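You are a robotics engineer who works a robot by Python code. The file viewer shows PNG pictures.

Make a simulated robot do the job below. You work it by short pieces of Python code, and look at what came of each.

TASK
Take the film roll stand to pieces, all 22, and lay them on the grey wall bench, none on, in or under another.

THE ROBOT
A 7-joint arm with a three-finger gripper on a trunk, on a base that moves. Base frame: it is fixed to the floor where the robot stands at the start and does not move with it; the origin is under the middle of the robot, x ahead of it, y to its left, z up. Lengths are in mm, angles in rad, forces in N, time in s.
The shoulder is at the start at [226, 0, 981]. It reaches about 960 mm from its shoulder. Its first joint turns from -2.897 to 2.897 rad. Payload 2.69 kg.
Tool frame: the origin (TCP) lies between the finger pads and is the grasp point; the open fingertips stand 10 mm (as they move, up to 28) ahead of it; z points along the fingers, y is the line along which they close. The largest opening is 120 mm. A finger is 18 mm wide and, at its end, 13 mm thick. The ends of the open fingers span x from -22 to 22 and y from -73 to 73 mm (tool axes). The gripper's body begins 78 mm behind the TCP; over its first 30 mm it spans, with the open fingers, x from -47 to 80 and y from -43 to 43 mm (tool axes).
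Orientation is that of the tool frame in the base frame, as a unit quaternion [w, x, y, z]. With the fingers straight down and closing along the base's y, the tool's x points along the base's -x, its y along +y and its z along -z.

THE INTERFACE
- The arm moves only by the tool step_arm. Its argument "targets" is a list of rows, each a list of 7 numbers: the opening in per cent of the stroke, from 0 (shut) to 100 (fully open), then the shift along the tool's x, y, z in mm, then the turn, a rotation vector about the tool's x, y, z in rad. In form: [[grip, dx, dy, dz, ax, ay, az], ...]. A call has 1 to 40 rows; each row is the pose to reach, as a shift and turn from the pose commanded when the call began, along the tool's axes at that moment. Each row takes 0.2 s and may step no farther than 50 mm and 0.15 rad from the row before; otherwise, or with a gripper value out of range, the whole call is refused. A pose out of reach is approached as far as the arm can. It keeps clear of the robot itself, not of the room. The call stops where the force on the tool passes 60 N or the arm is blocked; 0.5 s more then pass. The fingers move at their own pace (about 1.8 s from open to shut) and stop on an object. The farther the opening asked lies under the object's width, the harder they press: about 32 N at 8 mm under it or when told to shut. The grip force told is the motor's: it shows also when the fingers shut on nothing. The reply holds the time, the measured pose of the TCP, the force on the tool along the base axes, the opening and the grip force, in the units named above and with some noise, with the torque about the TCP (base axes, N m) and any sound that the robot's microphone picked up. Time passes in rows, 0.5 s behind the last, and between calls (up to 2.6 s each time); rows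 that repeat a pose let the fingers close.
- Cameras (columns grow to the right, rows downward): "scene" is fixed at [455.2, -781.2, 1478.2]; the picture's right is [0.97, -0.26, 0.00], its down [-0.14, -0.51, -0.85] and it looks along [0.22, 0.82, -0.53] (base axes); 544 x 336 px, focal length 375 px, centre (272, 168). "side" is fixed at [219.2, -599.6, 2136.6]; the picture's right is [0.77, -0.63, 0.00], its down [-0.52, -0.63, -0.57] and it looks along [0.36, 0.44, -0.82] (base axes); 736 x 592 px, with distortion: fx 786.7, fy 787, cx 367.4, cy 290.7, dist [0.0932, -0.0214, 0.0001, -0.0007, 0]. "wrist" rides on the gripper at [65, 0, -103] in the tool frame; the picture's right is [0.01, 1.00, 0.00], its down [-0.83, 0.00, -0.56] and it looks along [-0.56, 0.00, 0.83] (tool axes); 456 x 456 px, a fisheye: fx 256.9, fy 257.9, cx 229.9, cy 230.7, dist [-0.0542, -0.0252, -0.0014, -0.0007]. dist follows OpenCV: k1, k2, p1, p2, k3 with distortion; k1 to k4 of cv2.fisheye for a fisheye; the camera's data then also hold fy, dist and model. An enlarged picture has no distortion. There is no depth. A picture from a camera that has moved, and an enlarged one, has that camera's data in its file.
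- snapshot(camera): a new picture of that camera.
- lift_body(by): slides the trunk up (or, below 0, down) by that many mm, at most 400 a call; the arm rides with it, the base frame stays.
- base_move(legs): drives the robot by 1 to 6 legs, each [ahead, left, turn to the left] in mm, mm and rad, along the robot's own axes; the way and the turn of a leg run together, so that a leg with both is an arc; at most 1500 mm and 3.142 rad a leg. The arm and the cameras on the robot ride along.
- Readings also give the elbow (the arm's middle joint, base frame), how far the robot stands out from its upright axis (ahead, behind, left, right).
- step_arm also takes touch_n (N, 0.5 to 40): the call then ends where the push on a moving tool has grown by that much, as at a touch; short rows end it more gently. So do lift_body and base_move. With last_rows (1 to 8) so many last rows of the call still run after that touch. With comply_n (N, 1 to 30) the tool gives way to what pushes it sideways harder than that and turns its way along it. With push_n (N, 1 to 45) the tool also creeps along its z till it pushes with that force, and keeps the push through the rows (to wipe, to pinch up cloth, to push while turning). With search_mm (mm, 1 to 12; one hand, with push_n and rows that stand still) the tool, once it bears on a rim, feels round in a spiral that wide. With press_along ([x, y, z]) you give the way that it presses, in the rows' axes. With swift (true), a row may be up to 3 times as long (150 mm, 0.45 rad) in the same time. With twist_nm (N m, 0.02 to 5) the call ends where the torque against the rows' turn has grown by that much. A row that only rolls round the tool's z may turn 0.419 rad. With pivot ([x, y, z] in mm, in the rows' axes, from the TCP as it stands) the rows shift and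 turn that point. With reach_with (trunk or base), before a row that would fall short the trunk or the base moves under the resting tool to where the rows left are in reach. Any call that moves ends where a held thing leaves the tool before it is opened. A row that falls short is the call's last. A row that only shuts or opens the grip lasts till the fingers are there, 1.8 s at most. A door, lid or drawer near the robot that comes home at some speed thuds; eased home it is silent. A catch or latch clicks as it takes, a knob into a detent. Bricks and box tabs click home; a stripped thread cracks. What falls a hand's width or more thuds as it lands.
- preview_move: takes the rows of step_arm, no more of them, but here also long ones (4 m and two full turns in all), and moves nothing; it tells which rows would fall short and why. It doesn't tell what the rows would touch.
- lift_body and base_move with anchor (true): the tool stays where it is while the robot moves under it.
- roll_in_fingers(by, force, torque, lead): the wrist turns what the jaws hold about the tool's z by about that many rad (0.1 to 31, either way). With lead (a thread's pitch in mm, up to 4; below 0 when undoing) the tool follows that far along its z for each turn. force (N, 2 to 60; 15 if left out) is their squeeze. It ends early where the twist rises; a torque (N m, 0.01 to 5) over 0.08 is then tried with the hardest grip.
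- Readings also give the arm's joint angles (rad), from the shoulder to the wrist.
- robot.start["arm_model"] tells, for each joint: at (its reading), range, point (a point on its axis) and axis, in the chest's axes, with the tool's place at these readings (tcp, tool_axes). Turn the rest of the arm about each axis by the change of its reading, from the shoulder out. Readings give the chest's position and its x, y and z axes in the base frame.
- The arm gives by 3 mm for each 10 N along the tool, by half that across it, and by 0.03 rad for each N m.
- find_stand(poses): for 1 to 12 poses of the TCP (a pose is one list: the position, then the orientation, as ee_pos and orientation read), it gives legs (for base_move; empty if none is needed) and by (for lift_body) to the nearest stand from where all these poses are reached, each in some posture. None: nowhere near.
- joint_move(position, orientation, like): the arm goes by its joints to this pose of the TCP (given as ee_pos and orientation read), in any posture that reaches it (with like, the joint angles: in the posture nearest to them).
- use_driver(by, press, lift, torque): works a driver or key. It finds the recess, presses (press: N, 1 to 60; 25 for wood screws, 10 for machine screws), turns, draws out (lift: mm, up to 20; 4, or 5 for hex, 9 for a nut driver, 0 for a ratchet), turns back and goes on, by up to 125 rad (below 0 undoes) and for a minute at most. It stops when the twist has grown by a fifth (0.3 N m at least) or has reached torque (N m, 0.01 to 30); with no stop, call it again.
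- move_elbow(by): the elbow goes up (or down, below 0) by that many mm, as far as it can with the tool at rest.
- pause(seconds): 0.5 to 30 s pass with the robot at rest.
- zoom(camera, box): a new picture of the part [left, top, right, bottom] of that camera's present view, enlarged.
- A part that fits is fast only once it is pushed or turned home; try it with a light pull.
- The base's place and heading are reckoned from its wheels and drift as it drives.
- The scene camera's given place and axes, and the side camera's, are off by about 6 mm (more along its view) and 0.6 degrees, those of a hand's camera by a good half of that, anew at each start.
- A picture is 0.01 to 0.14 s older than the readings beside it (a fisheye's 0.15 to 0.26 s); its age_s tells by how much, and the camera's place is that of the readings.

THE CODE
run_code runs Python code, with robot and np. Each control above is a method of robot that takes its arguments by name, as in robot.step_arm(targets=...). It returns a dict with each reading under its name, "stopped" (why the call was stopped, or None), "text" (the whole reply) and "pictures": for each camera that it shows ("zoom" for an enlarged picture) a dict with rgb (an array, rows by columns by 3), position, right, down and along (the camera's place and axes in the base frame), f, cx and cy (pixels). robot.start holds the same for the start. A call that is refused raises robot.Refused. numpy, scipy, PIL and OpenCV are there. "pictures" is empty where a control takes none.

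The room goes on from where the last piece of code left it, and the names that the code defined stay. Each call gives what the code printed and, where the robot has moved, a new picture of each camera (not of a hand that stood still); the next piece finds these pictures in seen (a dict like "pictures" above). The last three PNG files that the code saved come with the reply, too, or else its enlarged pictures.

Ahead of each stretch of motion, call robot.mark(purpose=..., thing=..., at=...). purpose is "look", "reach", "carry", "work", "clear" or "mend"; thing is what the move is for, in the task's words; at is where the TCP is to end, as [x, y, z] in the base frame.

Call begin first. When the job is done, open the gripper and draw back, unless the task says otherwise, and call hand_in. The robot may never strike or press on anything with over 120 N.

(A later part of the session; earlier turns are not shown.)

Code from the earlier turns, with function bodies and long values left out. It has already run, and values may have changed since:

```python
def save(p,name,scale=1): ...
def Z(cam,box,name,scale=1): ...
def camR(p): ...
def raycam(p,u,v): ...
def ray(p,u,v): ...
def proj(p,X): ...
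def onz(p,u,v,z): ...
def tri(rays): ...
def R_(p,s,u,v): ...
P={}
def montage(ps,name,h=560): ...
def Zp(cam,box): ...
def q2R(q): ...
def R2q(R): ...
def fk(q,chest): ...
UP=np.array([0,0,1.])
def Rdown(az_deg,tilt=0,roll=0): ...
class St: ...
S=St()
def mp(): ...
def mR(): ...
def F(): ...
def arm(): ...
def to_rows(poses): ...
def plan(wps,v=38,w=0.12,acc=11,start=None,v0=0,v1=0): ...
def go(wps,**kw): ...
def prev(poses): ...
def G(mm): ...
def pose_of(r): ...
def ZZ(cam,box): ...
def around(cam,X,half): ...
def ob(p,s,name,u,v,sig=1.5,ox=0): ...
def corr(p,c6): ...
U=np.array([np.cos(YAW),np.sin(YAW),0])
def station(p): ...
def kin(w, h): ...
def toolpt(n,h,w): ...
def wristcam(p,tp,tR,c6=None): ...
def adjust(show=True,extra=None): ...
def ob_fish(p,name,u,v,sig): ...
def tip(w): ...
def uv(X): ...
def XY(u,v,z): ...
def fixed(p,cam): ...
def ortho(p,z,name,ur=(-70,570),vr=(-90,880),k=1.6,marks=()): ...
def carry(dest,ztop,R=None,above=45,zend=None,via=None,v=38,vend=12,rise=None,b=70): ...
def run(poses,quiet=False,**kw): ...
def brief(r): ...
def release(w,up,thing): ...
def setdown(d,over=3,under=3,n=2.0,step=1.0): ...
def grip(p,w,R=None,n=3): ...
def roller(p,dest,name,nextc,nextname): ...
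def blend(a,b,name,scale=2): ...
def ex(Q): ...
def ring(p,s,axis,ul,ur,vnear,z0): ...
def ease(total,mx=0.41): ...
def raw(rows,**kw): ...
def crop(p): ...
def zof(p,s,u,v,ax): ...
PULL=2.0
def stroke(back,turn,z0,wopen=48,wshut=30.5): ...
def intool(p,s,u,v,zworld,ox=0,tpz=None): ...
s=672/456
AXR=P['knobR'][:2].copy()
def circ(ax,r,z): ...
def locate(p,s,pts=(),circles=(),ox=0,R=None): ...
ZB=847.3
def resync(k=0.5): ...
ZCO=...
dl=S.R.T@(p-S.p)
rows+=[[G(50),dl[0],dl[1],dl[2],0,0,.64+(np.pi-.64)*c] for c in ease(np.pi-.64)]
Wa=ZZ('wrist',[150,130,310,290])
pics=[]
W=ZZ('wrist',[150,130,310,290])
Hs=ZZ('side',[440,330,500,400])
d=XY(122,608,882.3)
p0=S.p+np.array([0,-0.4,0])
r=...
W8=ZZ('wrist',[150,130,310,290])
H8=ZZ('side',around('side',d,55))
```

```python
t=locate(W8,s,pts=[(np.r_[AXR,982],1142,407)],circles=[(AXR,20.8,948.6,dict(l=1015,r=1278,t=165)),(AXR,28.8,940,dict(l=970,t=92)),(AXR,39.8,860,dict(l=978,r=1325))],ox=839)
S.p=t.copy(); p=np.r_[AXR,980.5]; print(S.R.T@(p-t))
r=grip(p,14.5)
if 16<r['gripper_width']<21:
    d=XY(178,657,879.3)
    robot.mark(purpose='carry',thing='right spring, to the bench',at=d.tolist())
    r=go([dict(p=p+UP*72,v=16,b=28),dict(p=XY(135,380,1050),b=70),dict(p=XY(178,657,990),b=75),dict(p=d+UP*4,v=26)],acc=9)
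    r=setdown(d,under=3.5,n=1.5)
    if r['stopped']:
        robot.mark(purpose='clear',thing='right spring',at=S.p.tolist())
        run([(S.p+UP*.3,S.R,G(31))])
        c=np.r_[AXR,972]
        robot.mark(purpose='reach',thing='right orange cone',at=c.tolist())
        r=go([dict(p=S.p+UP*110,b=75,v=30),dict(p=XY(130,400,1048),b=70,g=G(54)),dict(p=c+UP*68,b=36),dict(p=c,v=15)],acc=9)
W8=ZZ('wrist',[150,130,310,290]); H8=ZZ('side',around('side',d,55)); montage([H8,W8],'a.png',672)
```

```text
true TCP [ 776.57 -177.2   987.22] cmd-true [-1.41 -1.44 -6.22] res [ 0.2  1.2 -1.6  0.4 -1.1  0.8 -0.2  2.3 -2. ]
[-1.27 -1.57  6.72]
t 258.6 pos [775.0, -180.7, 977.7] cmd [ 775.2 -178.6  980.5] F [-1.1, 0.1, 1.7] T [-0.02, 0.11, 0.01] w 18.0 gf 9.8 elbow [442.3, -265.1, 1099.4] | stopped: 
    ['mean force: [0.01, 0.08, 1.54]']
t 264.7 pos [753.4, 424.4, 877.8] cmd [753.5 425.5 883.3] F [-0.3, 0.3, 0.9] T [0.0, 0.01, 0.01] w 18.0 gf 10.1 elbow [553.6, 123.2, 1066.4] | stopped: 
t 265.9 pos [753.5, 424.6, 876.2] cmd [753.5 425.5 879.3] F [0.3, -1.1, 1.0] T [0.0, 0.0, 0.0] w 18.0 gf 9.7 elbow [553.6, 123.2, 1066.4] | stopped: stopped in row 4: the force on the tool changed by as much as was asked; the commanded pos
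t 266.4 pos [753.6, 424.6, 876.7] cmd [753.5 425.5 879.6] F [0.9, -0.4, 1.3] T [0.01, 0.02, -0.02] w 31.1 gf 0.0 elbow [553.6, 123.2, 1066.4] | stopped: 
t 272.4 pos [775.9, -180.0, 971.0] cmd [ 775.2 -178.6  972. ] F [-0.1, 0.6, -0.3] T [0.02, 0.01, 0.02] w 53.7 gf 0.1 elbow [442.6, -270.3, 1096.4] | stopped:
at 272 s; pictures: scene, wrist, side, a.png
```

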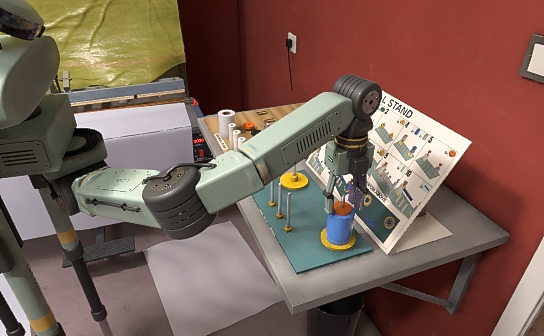

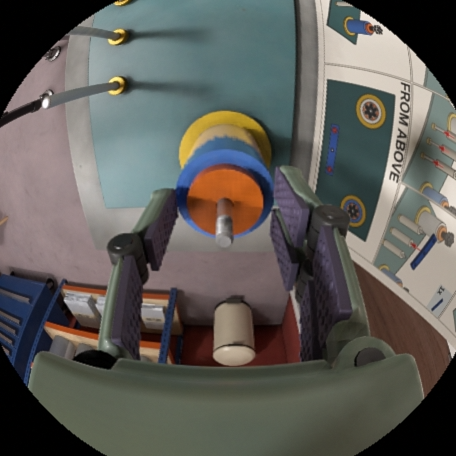

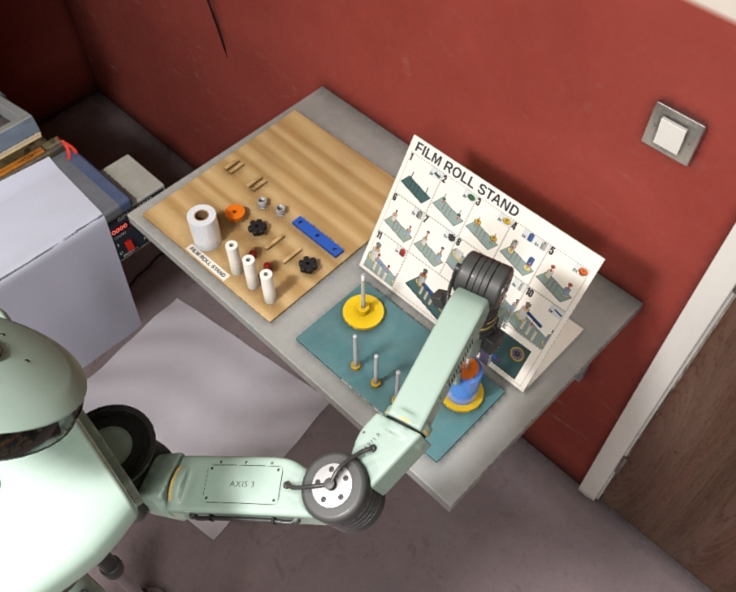

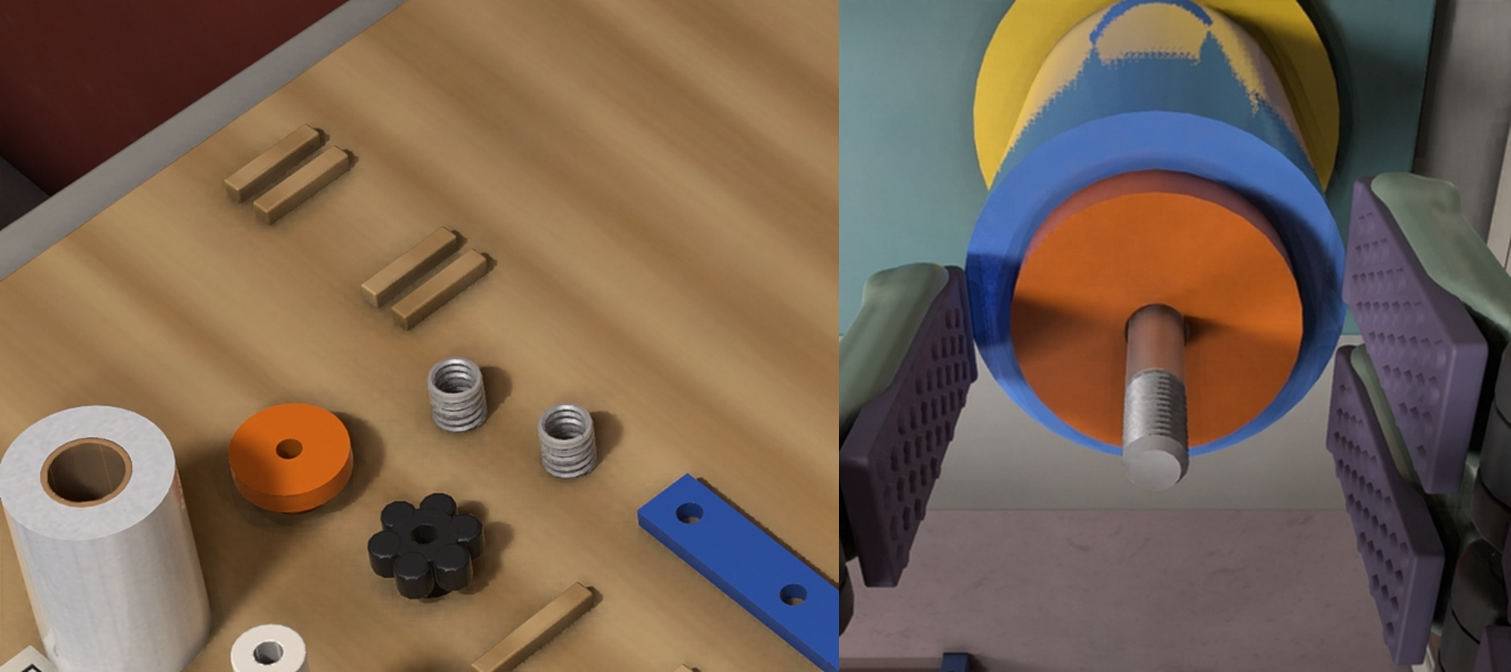

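```python
W8b=ZZ('wrist',[150,130,310,290]); H8=ZZ('scene',[318,170,372,235])
im=np.dstack([W8['rgb'][...,0],W8b['rgb'][...,0],W8b['rgb'][...,0]]); montage([dict(rgb=im),H8],'a.png',672)
print(W8['position'],W8b['position'],W8['age_s'],W8b['age_s'])
t=locate(W8,s,pts=[(np.r_[AXR,982],1155,471)],circles=[(AXR,20.8,948.6,dict(l=1011,r=1303,t=192)),(AXR,28.8,940,dict(l=965,r=1346,t=111)),(AXR,39.8,860,dict(l=973,r=1340))],ox=839)
```

```text
[ 767.5 -114.9 1072.3] [ 767.5 -114.9 1072.3] 0.2 0.2
true TCP [ 774.94 -178.72  971.92] cmd-true [0.23 0.08 0.08] res [ 0.5 -0.4 -0.4 -1.6 -0.  -1.2  2.   0.5  1.4 -0.5]
at 272 s; pictures: a.png
```

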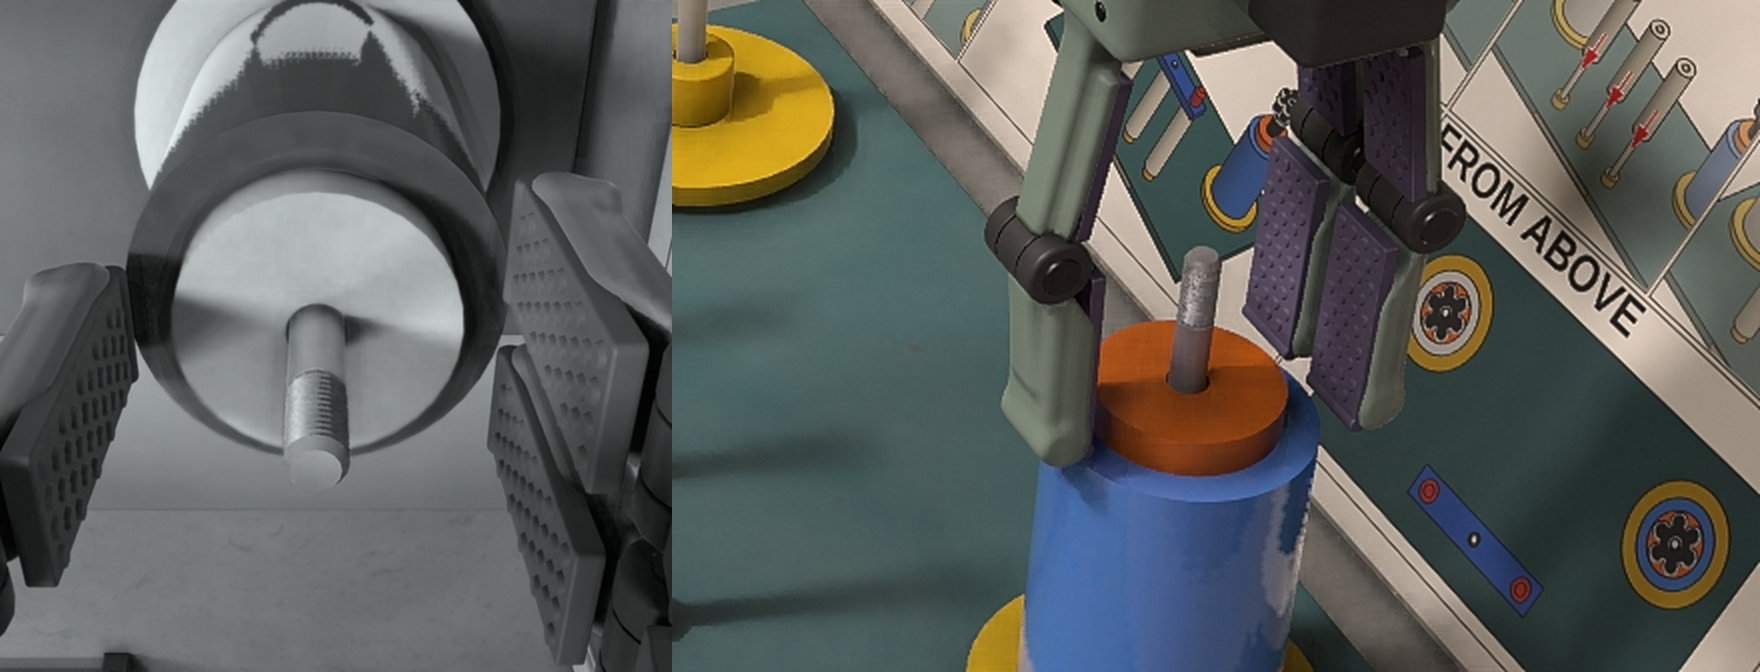

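```python
p=S.p+np.array([0.2,0,-1.5])
r=grip(p,35.5)
if 39<r['gripper_width']<44 and np.linalg.norm(F())<4:
    d=XY(105,742,ZCO+1)
    robot.mark(purpose='carry',thing='right orange cone, to the bench',at=d.tolist())
    r=go([dict(p=p+UP*92,v=16,b=30),dict(p=XY(128,400,1060),b=70),dict(p=XY(105,742,1015),b=62),dict(p=d+UP*4.5,v=26)],acc=9)
    r=setdown(d,under=4)
    if r['stopped']:
        robot.mark(purpose='clear',thing='right orange cone',at=S.p.tolist())
        run([(S.p+UP*.3,S.R,G(54))])
        c=np.r_[AXR,939]
        robot.mark(purpose='reach',thing='blue film roll',at=c.tolist())
        r=go([dict(p=S.p+UP*135,b=60,v=30),dict(p=XY(128,420,1048),b=70,g=G(74)),dict(p=c+UP*100,b=36),dict(p=c,v=18)],acc=9)
W8=ZZ('wrist',[130,110,330,310]); H8=ZZ('side',around('side',d,55)); montage([H8,W8],'a.png',672)
```

```text
t 273.1 pos [775.6, -179.1, 969.7] cmd [ 775.4 -178.6  970.5] F [-0.8, 0.7, 0.6] T [0.0, 0.0, 0.0] w 40.3 gf 13.1 elbow [441.4, -268.7, 1095.2] | stopped: 
    ['mean force: [0.06, 0.05, -0.16]']
t 279.9 pos [670.3, 499.6, 891.2] cmd [671.1 501.4 894.8] F [0.2, -0.1, -0.5] T [-0.04, 0.02, 0.0] w 40.3 gf 15.2 elbow [531.6, 167.3, 1072.4] | stopped: 
t 281.4 pos [670.9, 499.2, 888.5] cmd [671.1 501.4 889.8] F [-0.7, -0.3, 0.4] T [-0.03, 0.02, -0.02] w 40.3 gf 15.7 elbow [532.0, 169.4, 1076.9] | stopped: stopped in row 5: the force on the tool changed by as much as was asked; the commanded pos
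t 282.2 pos [670.9, 499.2, 888.5] cmd [671.1 501.4 890.1] F [0.0, 0.3, 0.3] T [0.04, -0.02, 0.0] w 54.7 gf 0.0 elbow [532.0, 169.4, 1076.9] | stopped: 
t 289.0 pos [775.6, -179.7, 940.3] cmd [ 775.2 -178.6  939. ] F [0.1, -0.1, -0.3] T [0.0, 0.01, -0.01] w 73.9 gf 0.1 elbow [442.5, -276.3, 1077.7] | stopped:
at 289 s; pictures: scene, wrist, side, a.png
```

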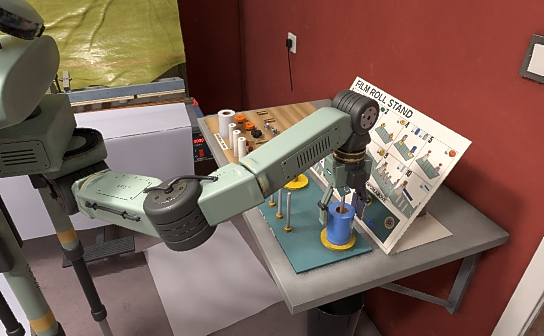

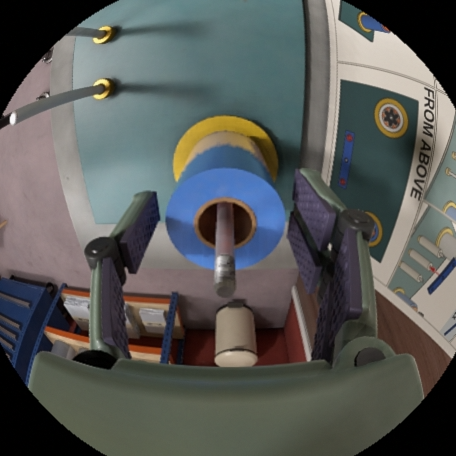

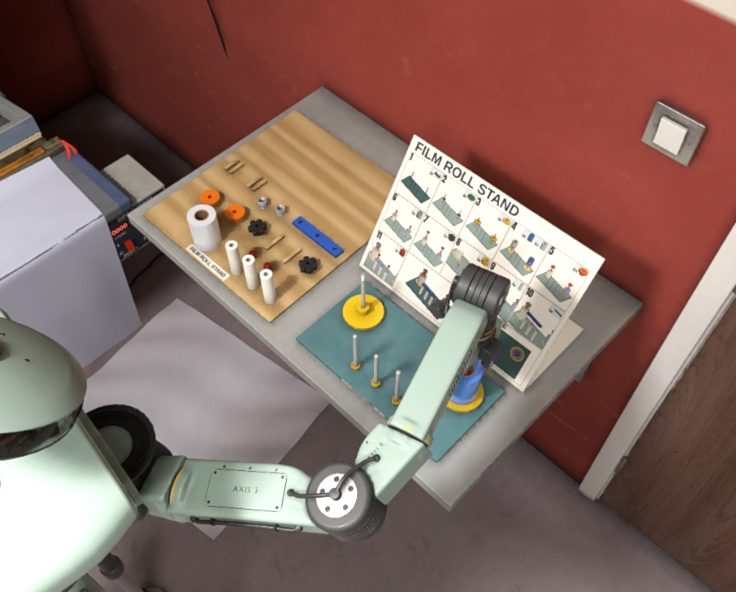

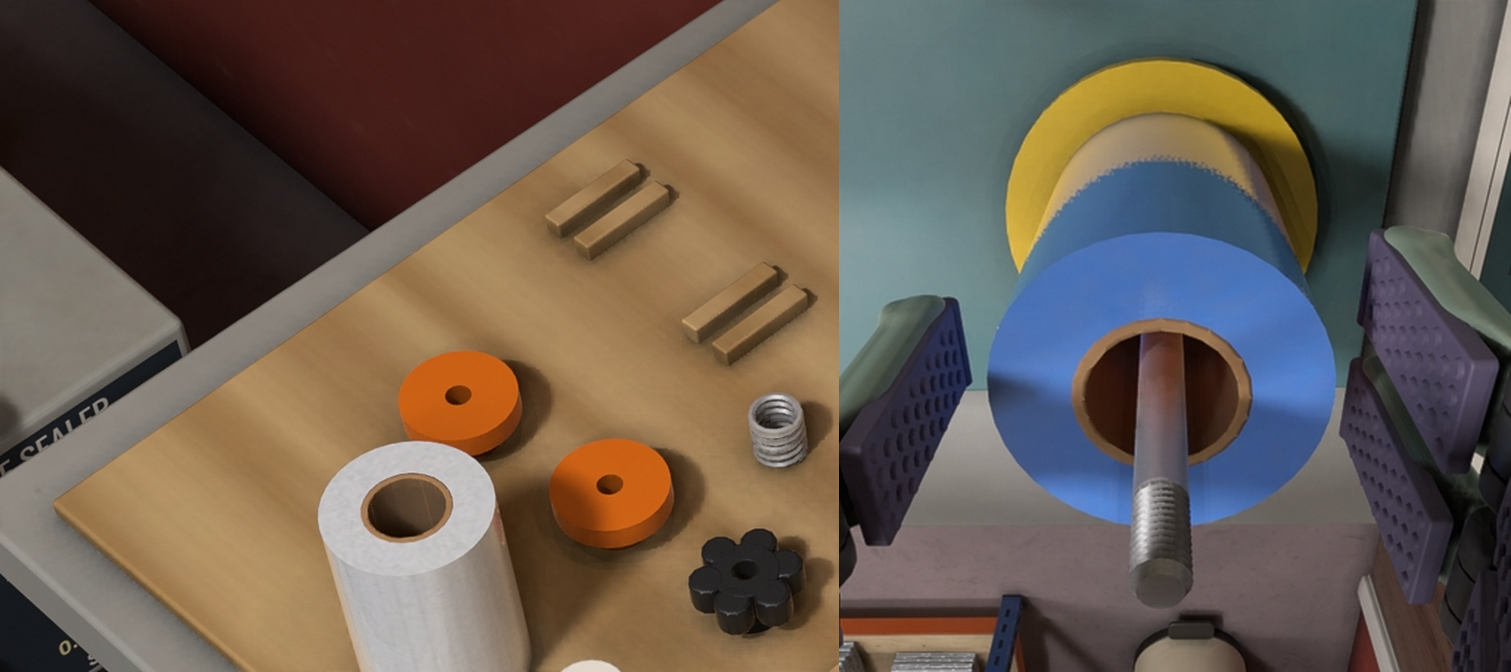

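```python
p=S.p+S.R@np.array([0,0.4,0])
r=grip(p,50.5)
if 54<r['gripper_width']<60 and np.linalg.norm(F())<5:
    d=XY(32,762,927)
    robot.mark(purpose='carry',thing='blue film roll, to the bench',at=d.tolist())
    r=go([dict(p=p+UP*160,v=22,b=28),dict(p=XY(85,380,1090),b=70),dict(p=XY(32,762,1062),b=50),dict(p=d+UP*4.5,v=26)],acc=9)
    r=setdown(d,under=4,n=2.5)
    if r['stopped']:
        robot.mark(purpose='clear',thing='blue film roll',at=S.p.tolist())
        run([(S.p+UP*.3,S.R,G(72))])
        c=np.r_[P['spL'][:2],900]
        robot.mark(purpose='reach',thing='left brass spacer',at=[c[0],c[1],884])
        r=go([dict(p=S.p+UP*95,b=50,v=28),dict(p=XY(33,400,1025),b=70,g=G(38)),dict(p=c+UP*125,b=32,g=G(34)),dict(p=c+UP*2,v=20),dict(p=c,v=2)],acc=9)
W8=ZZ('wrist',[150,130,310,350]); H8=ZZ('scene',[245,135,305,220]); montage([H8,W8],'a.png',672)
```

```text
t 290.4 pos [775.5, -179.8, 940.4] cmd [ 775.6 -178.6  939. ] F [0.0, -0.2, 0.0] T [0.0, 0.0, -0.02] w 56.9 gf 19.2 elbow [442.5, -276.3, 1077.7] | stopped: 
    ['mean force: [0.13, 0.26, 0.16]']
t 297.7 pos [596.1, 511.4, 932.6] cmd [596.3 512.8 931.5] F [-0.3, 0.8, -1.7] T [0.02, -0.02, -0.03] w 56.9 gf 19.5 elbow [523.3, 163.4, 1102.0] | stopped: 
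t 299.1 pos [595.3, 512.2, 928.5] cmd [596.3 512.8 928.5] F [-0.3, -0.2, -1.5] T [0.0, 0.0, 0.0] w 56.9 gf 19.0 elbow [525.4, 162.9, 1099.2] | stopped: stopped in row 5: the force on the tool changed by as much as was asked; the commanded pos
t 299.8 pos [595.3, 512.2, 928.5] cmd [596.3 512.8 928.8] F [-0.5, -0.6, 0.0] T [0.0, -0.04, -0.01] w 72.5 gf 0.0 elbow [525.4, 162.9, 1099.2] | stopped: 
t 305.7 pos [659.8, -16.5, 900.7] cmd [660.5 -14.9 900. ] F [0.4, -0.4, 0.2] T [0.0, 0.01, 0.0] w 33.5 gf 0.2 elbow [427.6, -284.8, 1074.7] | stopped:
at 306 s; pictures: scene, wrist, side, a.png
```

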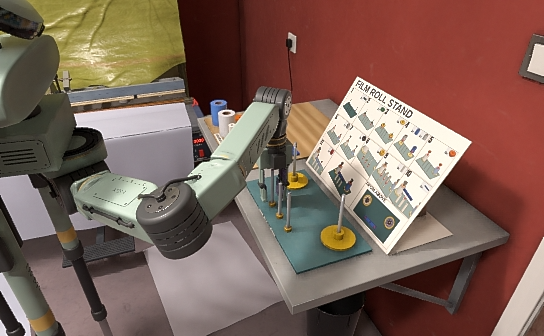

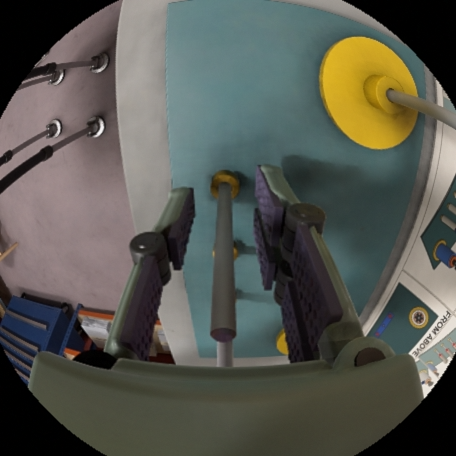

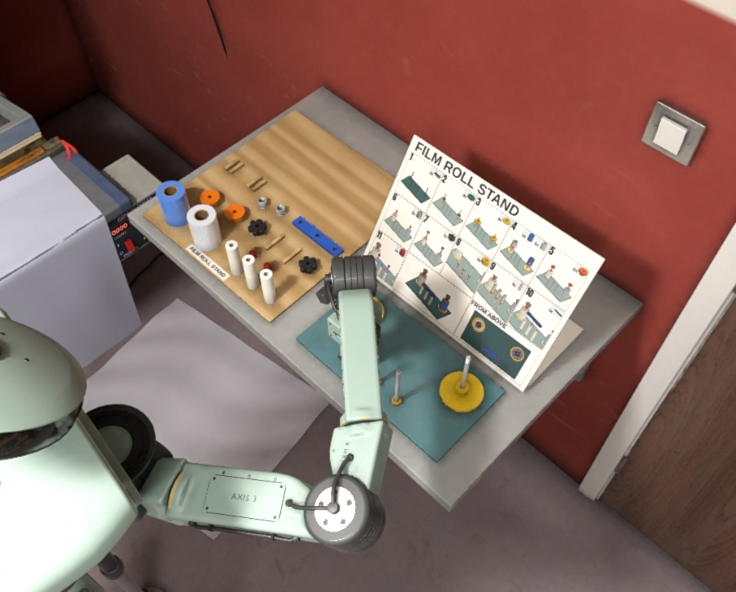

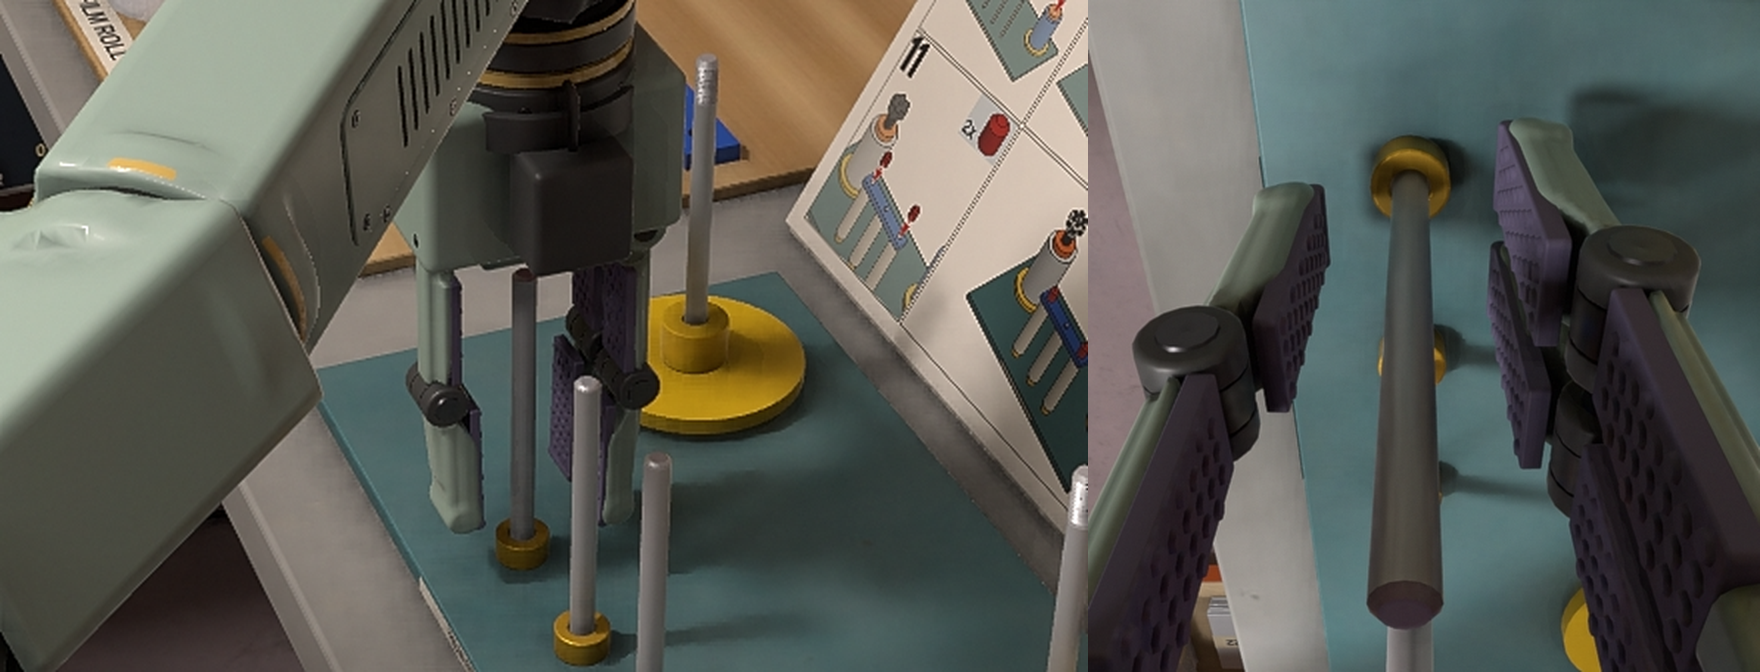

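```python
axp=P['spL'][:2]
t=locate(W8,s,pts=[(np.r_[P['pinL'][:2],960.6],1405,607)],circles=[(axp,9,858.5,dict(l=1370,r=1451,t=147))],ox=1088)
print(S.R.T@(np.r_[axp,858]-t))
dl=np.r_[axp-t[:2],0]; zoff=S.p[2]-t[2]
if np.linalg.norm(dl)<3 and abs(zoff)<3:
    S.p=t.copy(); b=np.r_[axp+0.5*U[:2],0]
    r=run([(b+UP*z,S.R,G(g)) for z,g in ((897,31),(892,28),(888,26),(886,26))])
    r=run([(b+UP*z,S.R,G(26)) for z in np.arange(885,878.9,-0.8)],touch_n=2.0)
W8=ZZ('wrist',[170,150,290,270]); H8=ZZ('scene',[258,175,290,215]); montage([H8,W8],'a.png',672)
```

```text
true TCP [660.32 -16.12 902.34] cmd-true [ 0.17  1.2  -2.34] res [-1.3 -0.   1.7  1.2  0. ]
[ 1.17  0.31 44.34]
t 306.8 pos [661.2, -15.2, 884.0] cmd [661.  -14.9 886. ] F [-0.2, -0.5, -0.2] T [-0.01, 0.01, 0.01] w 25.8 gf 0.1 elbow [429.8, -285.6, 1062.5] | stopped: 
t 308.3 pos [661.6, -15.5, 882.8] cmd [661.  -14.9 882.8] F [-0.9, 0.0, 0.6] T [0.0, 0.04, -0.02] w 25.8 gf 0.2 elbow [431.6, -288.5, 1064.5] | stopped: stopped in row 5: the force on the tool changed by as much as was asked; the commanded pos
at 308 s; pictures: scene, wrist, side, a.png
```

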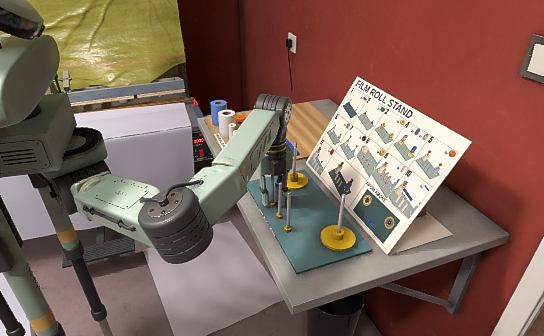

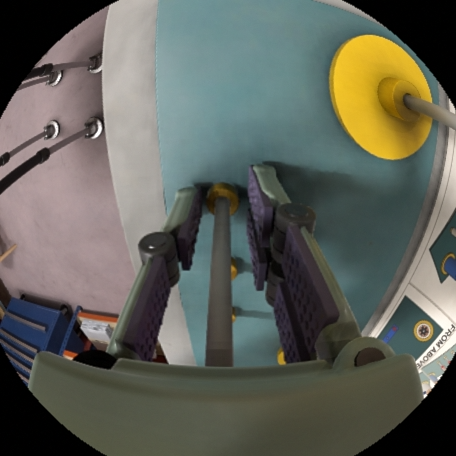

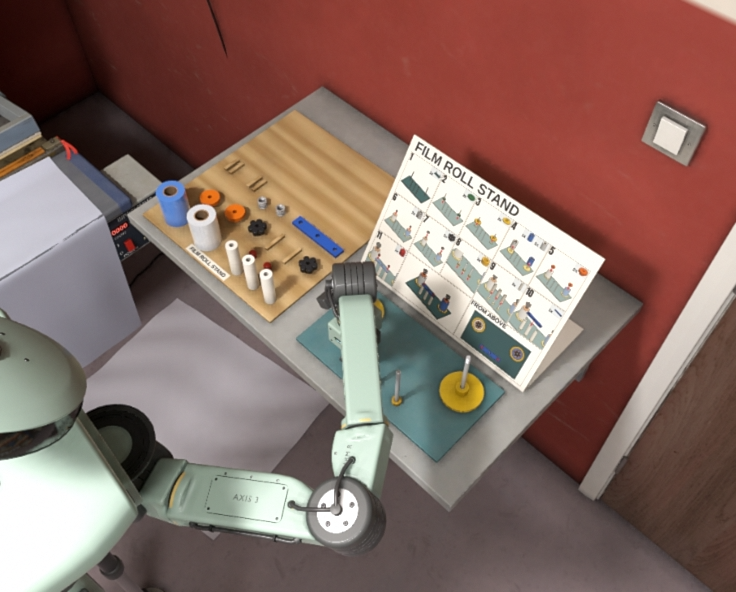

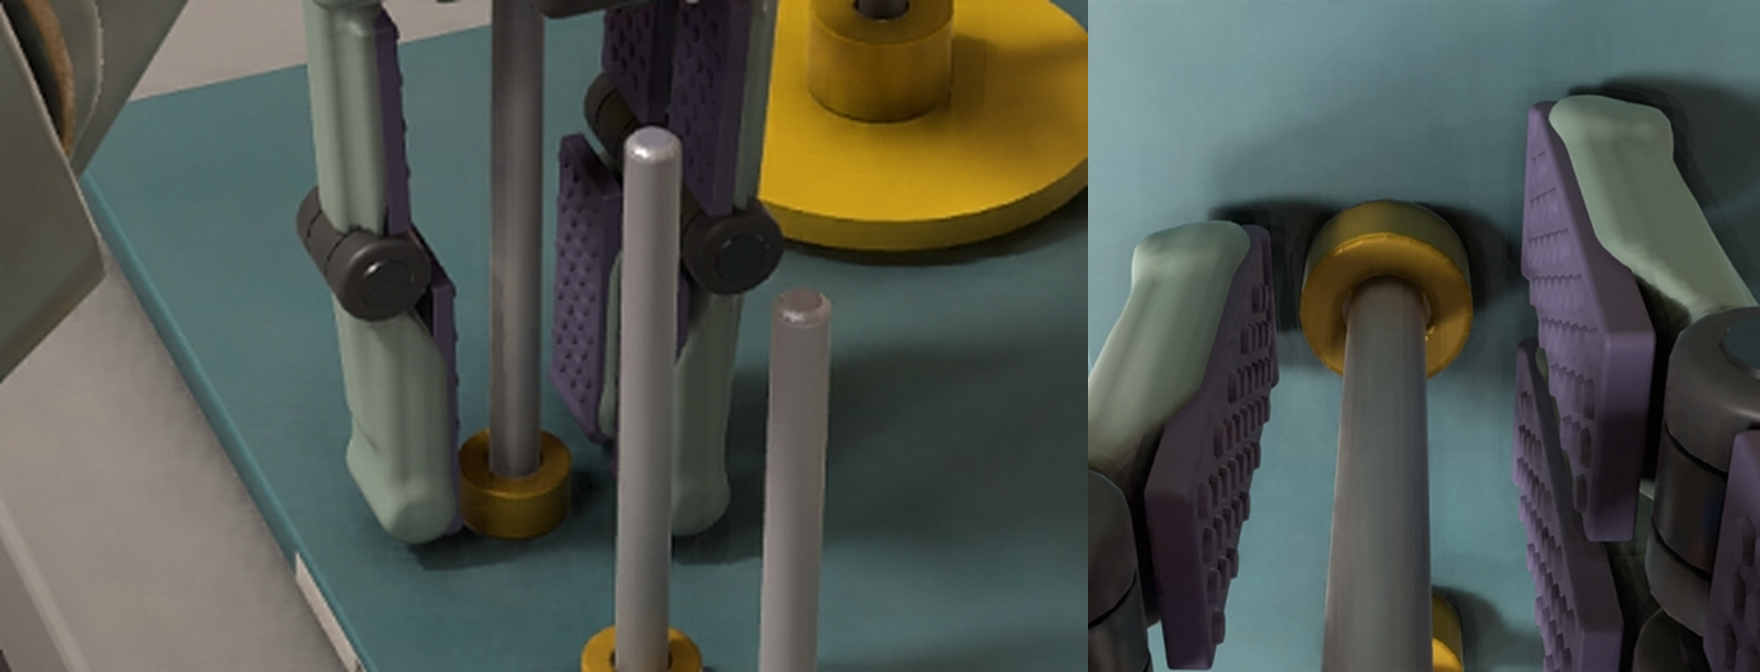

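```python
print(intool(W8,s,1387,312,858.5,ox=1088,tpz=882.8))
p=S.p+S.R@np.array([0.6,-1.6,-0.3])
r=grip(p,12.5)
if 15.5<r['gripper_width']<19.5 and np.linalg.norm(F())<5:
    robot.mark(purpose='carry',thing='left brass spacer, to the bench',at=XY(250,450,882).tolist())
    r=run([(p+UP*z,S.R,S.g) for z in (3,9,18)])
W8=ZZ('wrist',[170,150,290,270]); H8=ZZ('scene',[258,170,290,215]); montage([H8,W8],'a.png',672)
```

```text
[ 0.7  -1.08 24.3 ]
t 309.3 pos [660.3, -14.6, 883.0] cmd [659.3 -14.5 883.1] F [-0.1, 1.0, 0.0] T [0.01, -0.01, 0.02] w 16.5 gf 11.7 elbow [430.2, -287.4, 1065.0] | stopped: 
    ['mean force: [0.13, 0.29, -0.23]']
t 310.3 pos [659.8, -14.6, 902.3] cmd [659.3 -14.5 901.1] F [-0.3, 1.0, -0.5] T [0.02, 0.01, -0.03] w 16.5 gf 12.4 elbow [428.9, -285.7, 1073.3] | stopped:
at 310 s; pictures: scene, wrist, side, a.png
```

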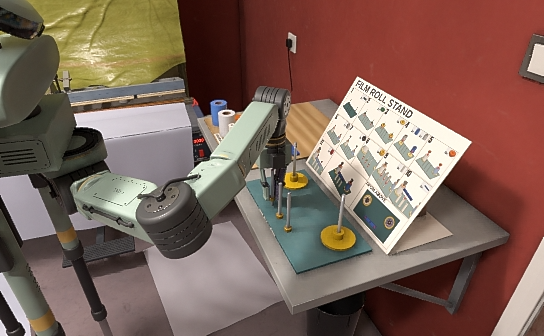

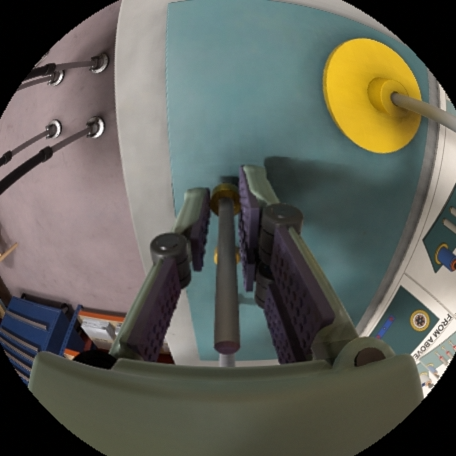

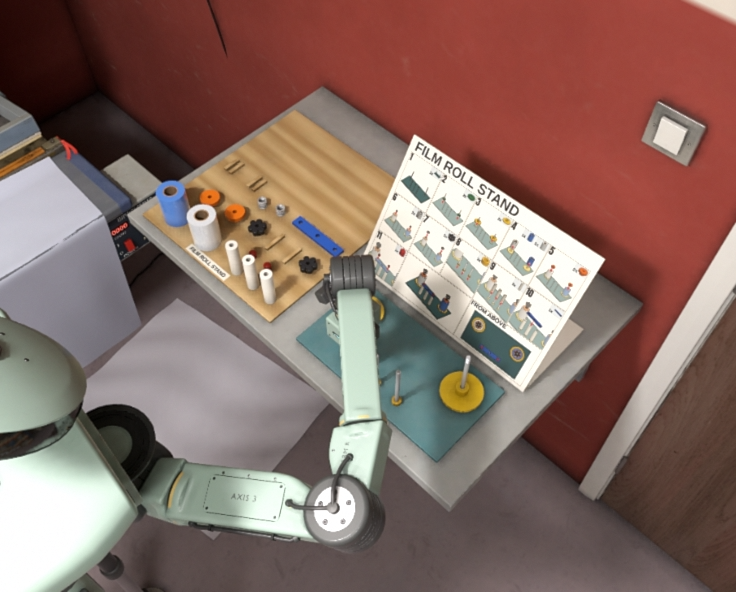

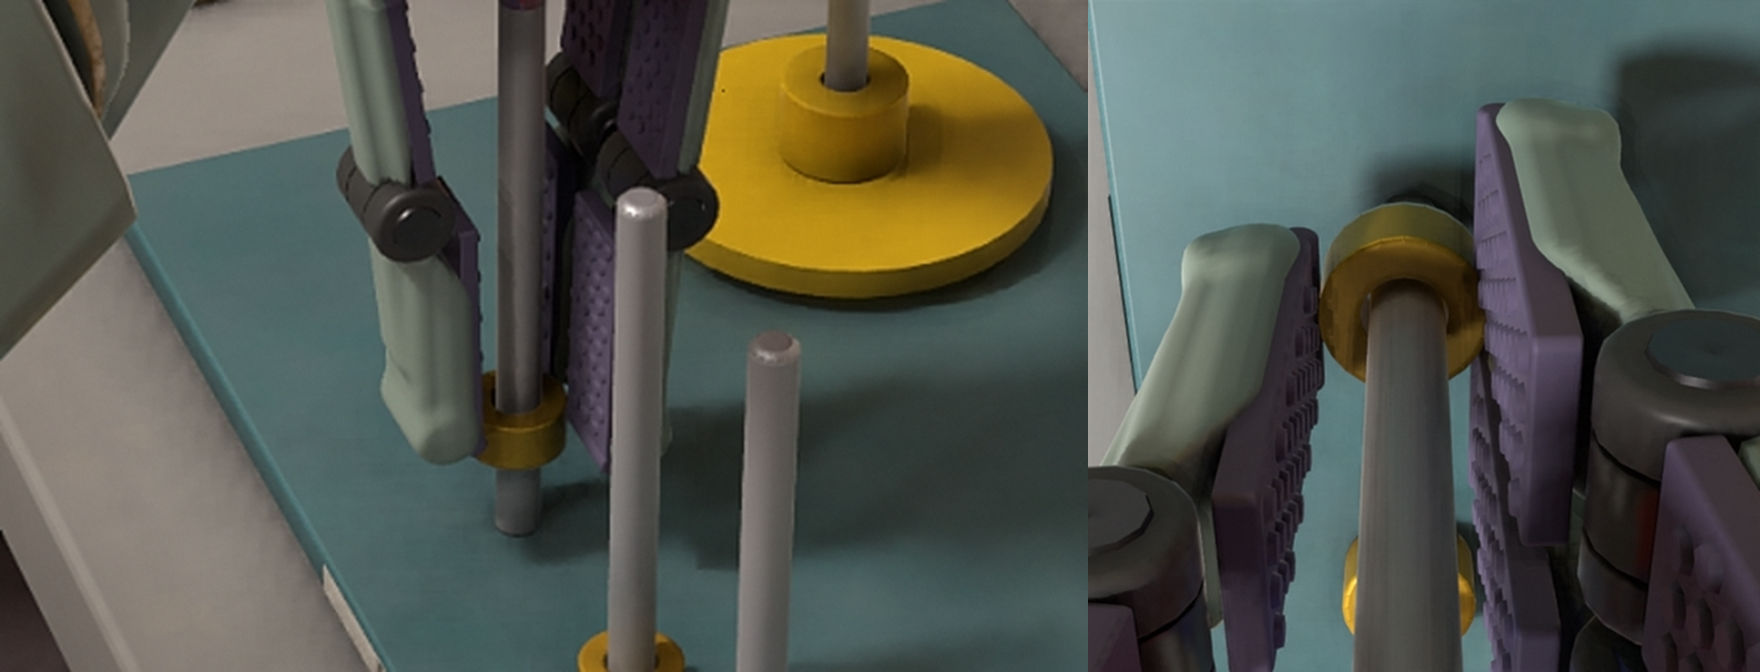

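```python
def spacer_away(dest,zgrip,name,nxt,nxtname,first=()):
    d=XY(dest[0],dest[1],zgrip-849+ZB)
    robot.mark(purpose='carry',thing=name+', to the bench',at=d.tolist())
    top=np.r_[S.p[:2],1042]
    r=go([dict(p=top,v=20,b=36),dict(p=XY(95,360,1045),b=60),dict(p=XY(dest[0],dest[1],1000),b=75),dict(p=d+UP*4,v=26)],acc=9)
    if r['stopped'] or r['gripper_width']<15: print('check'); return
    r=setdown(d,under=4,n=1.8)
    if not r['stopped']: print('no touch'); return
    robot.mark(purpose='clear',thing=name,at=S.p.tolist())
    run([(S.p+UP*.3,S.R,G(30))])
    if nxt is not None:
        c=np.r_[nxt,895]
        robot.mark(purpose='reach',thing=nxtname,at=[c[0],c[1],883])
        r=go([dict(p=S.p+UP*120,b=75,v=30),dict(p=XY(80,345,1040),b=60,g=G(34)),dict(p=c+UP*135,b=34),dict(p=c+UP*2,v=22),dict(p=c,v=2)],acc=9)
    return d
d=spacer_away((243,450),883,'left brass spacer',P['spM'][:2],'middle brass spacer')
W8=ZZ('wrist',[150,130,310,350]); H8=ZZ('side',around('side',d,50)); montage([H8,W8],'a.png',672)
```

```text
t 315.2 pos [842.0, 227.3, 884.6] cmd [842.2 227.5 885.3] F [0.0, -0.2, 0.0] T [0.03, 0.0, 0.02] w 16.5 gf 12.4 elbow [575.5, -16.1, 1071.1] | stopped: 
t 317.1 pos [841.7, 227.1, 880.9] cmd [842.2 227.5 880.9] F [0.1, 0.2, 0.2] T [0.01, 0.0, -0.01] w 16.5 gf 12.1 elbow [576.6, -13.2, 1068.6] | stopped: stopped in row 7: the force on the tool changed by as much as was asked; the commanded pos
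t 317.9 pos [841.7, 227.2, 880.8] cmd [842.2 227.5 881.2] F [0.2, 0.7, 0.2] T [-0.02, -0.02, 0.01] w 29.6 gf 0.1 elbow [576.8, -15.0, 1067.7] | stopped: 
t 323.1 pos [667.2, -66.4, 896.2] cmd [666.7 -65.9 895. ] F [0.5, 0.3, -0.2] T [0.0, -0.01, 0.02] w 33.7 gf 0.1 elbow [398.6, -303.4, 1075.9] | stopped:
at 323 s; pictures: scene, wrist, side, a.png
```

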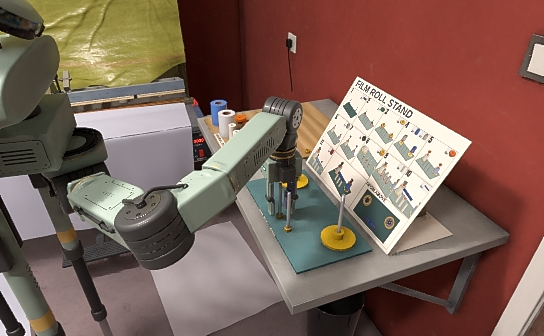

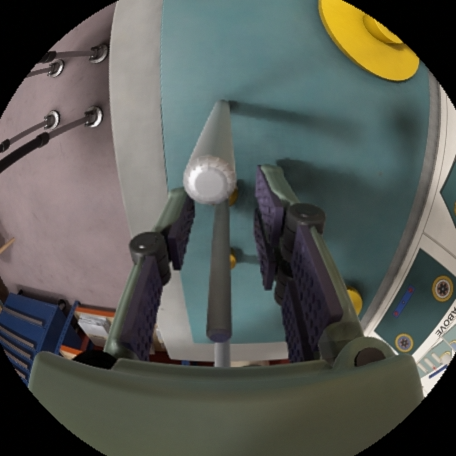

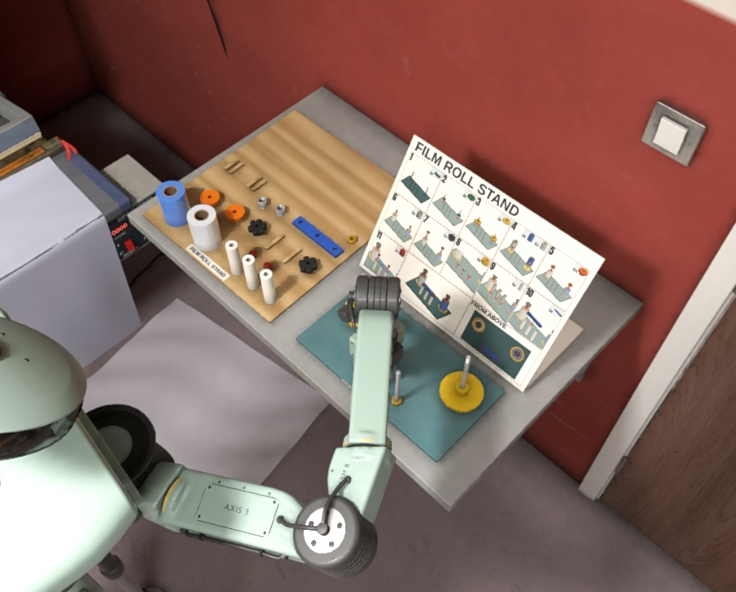

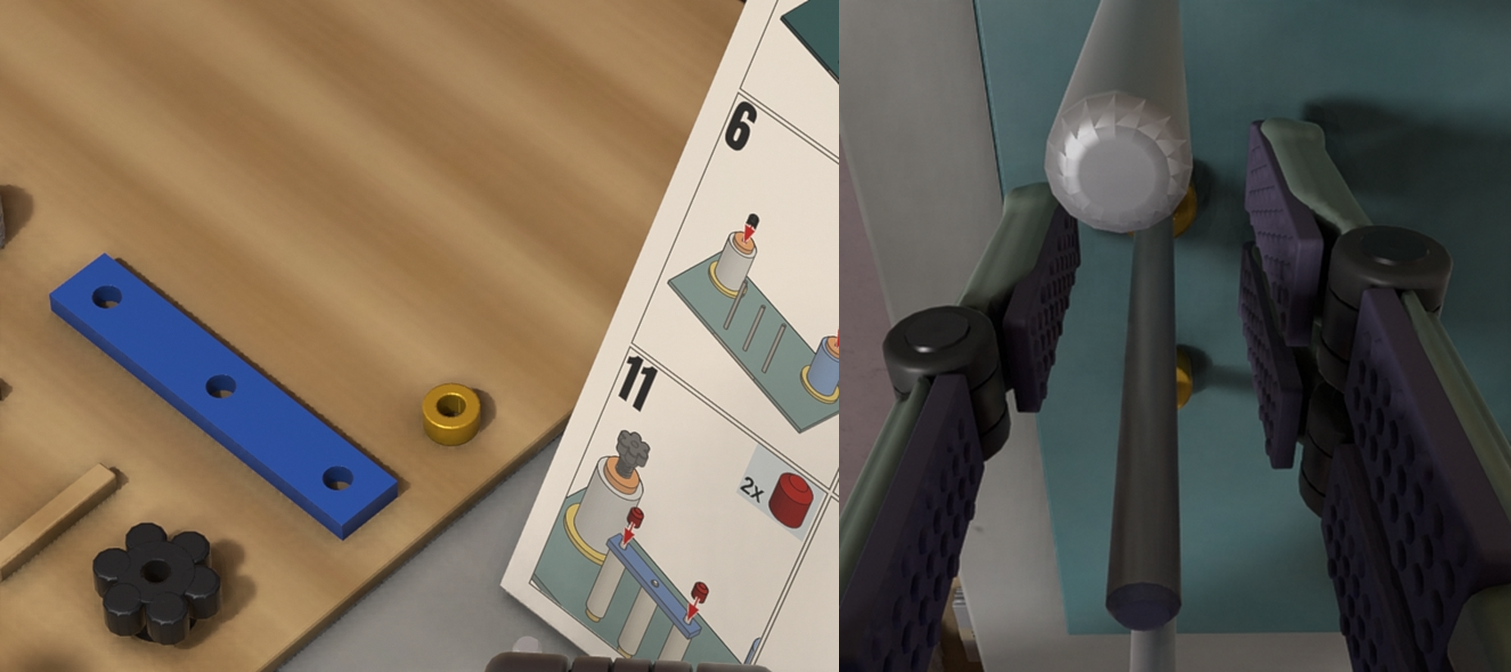

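```python
t=locate(W8,s,pts=[(np.r_[P['pinL'][:2],960.6],1117,171),(np.r_[P['pinM'][:2],952.7],1144,606)],ox=839)
axp=P['pinM'][:2]; print(S.R.T@(np.r_[axp,858]-t))
if np.linalg.norm(axp-t[:2])<3 and abs(S.p[2]-t[2])<3:
    S.p=np.r_[t[:2],(t[2]+S.p[2]+mp()[2])/3]; b=np.r_[axp-0.4*U[:2],0]
    r=run([(b+UP*z,S.R,G(g)) for z,g in ((892,31),(887.5,28),(884,26),(882,26),(881.5,26))],touch_n=4)
    p=S.p.copy(); r=grip(p,12.5)
    if 15.5<r['gripper_width']<19.5 and np.linalg.norm(F())<4:
        robot.mark(purpose='carry',thing='middle brass spacer, to the bench',at=XY(243,487,880).tolist())
        zg=p[2]; p0=p+np.r_[F()[:2]*0.1,0]; r=run([(p0+UP*z,S.R,S.g) for z in (3,9,18)])
        if np.linalg.norm(F())<3 and r['gripper_width']>15.5:
            d=spacer_away((243,487),zg,'middle brass spacer',P['pinR'][:2],'right brass spacer')
W8=ZZ('wrist',[150,130,310,350]); H8=ZZ('side',around('side',d,50)); montage([H8,W8],'a.png',672)
```

```text
true TCP [667.77 -66.17 895.13] cmd-true [-1.02  0.23 -0.13] res [-0.3  0.   0.6 -0. ]
[-0.14 -1.05 37.13]
t 324.3 pos [666.1, -65.8, 880.9] cmd [666.3 -66.5 881.5] F [0.2, 0.5, 0.7] T [0.0, 0.03, -0.06] w 26.4 gf 0.1 elbow [398.5, -304.6, 1069.5] | stopped: 
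t 325.5 pos [666.1, -65.8, 880.8] cmd [666.3 -66.5 881.5] F [-0.5, 0.7, 0.2] T [-0.02, -0.01, -0.02] w 16.6 gf 12.0 elbow [398.5, -304.6, 1069.5] | stopped: 
    ['mean force: [0.03, 0.17, -0.16]']
t 326.6 pos [665.8, -66.8, 900.0] cmd [666.3 -66.4 899.5] F [0.1, -0.1, 0.2] T [-0.02, -0.03, -0.02] w 16.6 gf 11.2 elbow [396.5, -304.4, 1077.7] | stopped: 
t 332.1 pos [836.1, 264.5, 883.1] cmd [837.9 264.3 883.8] F [0.0, 0.9, -0.6] T [-0.01, -0.02, 0.0] w 16.6 gf 11.2 elbow [576.7, 18.4, 1073.7] | stopped: 
t 334.0 pos [836.9, 264.7, 877.8] cmd [837.9 264.3 877.8] F [0.7, -0.3, -0.6] T [-0.01, -0.04, -0.01] w 16.6 gf 11.5 elbow [573.5, 16.1, 1071.1] | stopped: stopped in row 7: the force on the tool changed by as much as was asked; the commanded pos
t 334.5 pos [836.9, 264.7, 877.8] cmd [837.9 264.3 878.1] F [0.0, 0.6, -0.1] T [0.02, -0.03, -0.01] w 29.4 gf 0.0 elbow [573.5, 16.1, 1071.1] | stopped: 
t 340.0 pos [671.7, -117.0, 895.4] cmd [ 672.8 -117.8  895. ] F [-0.8, 0.7, 0.6] T [-0.02, 0.0, 0.0] w 33.8 gf 0.0 elbow [371.2, -313.7, 1078.6] | stopped:
at 340 s; pictures: scene, wrist, side, a.png
```

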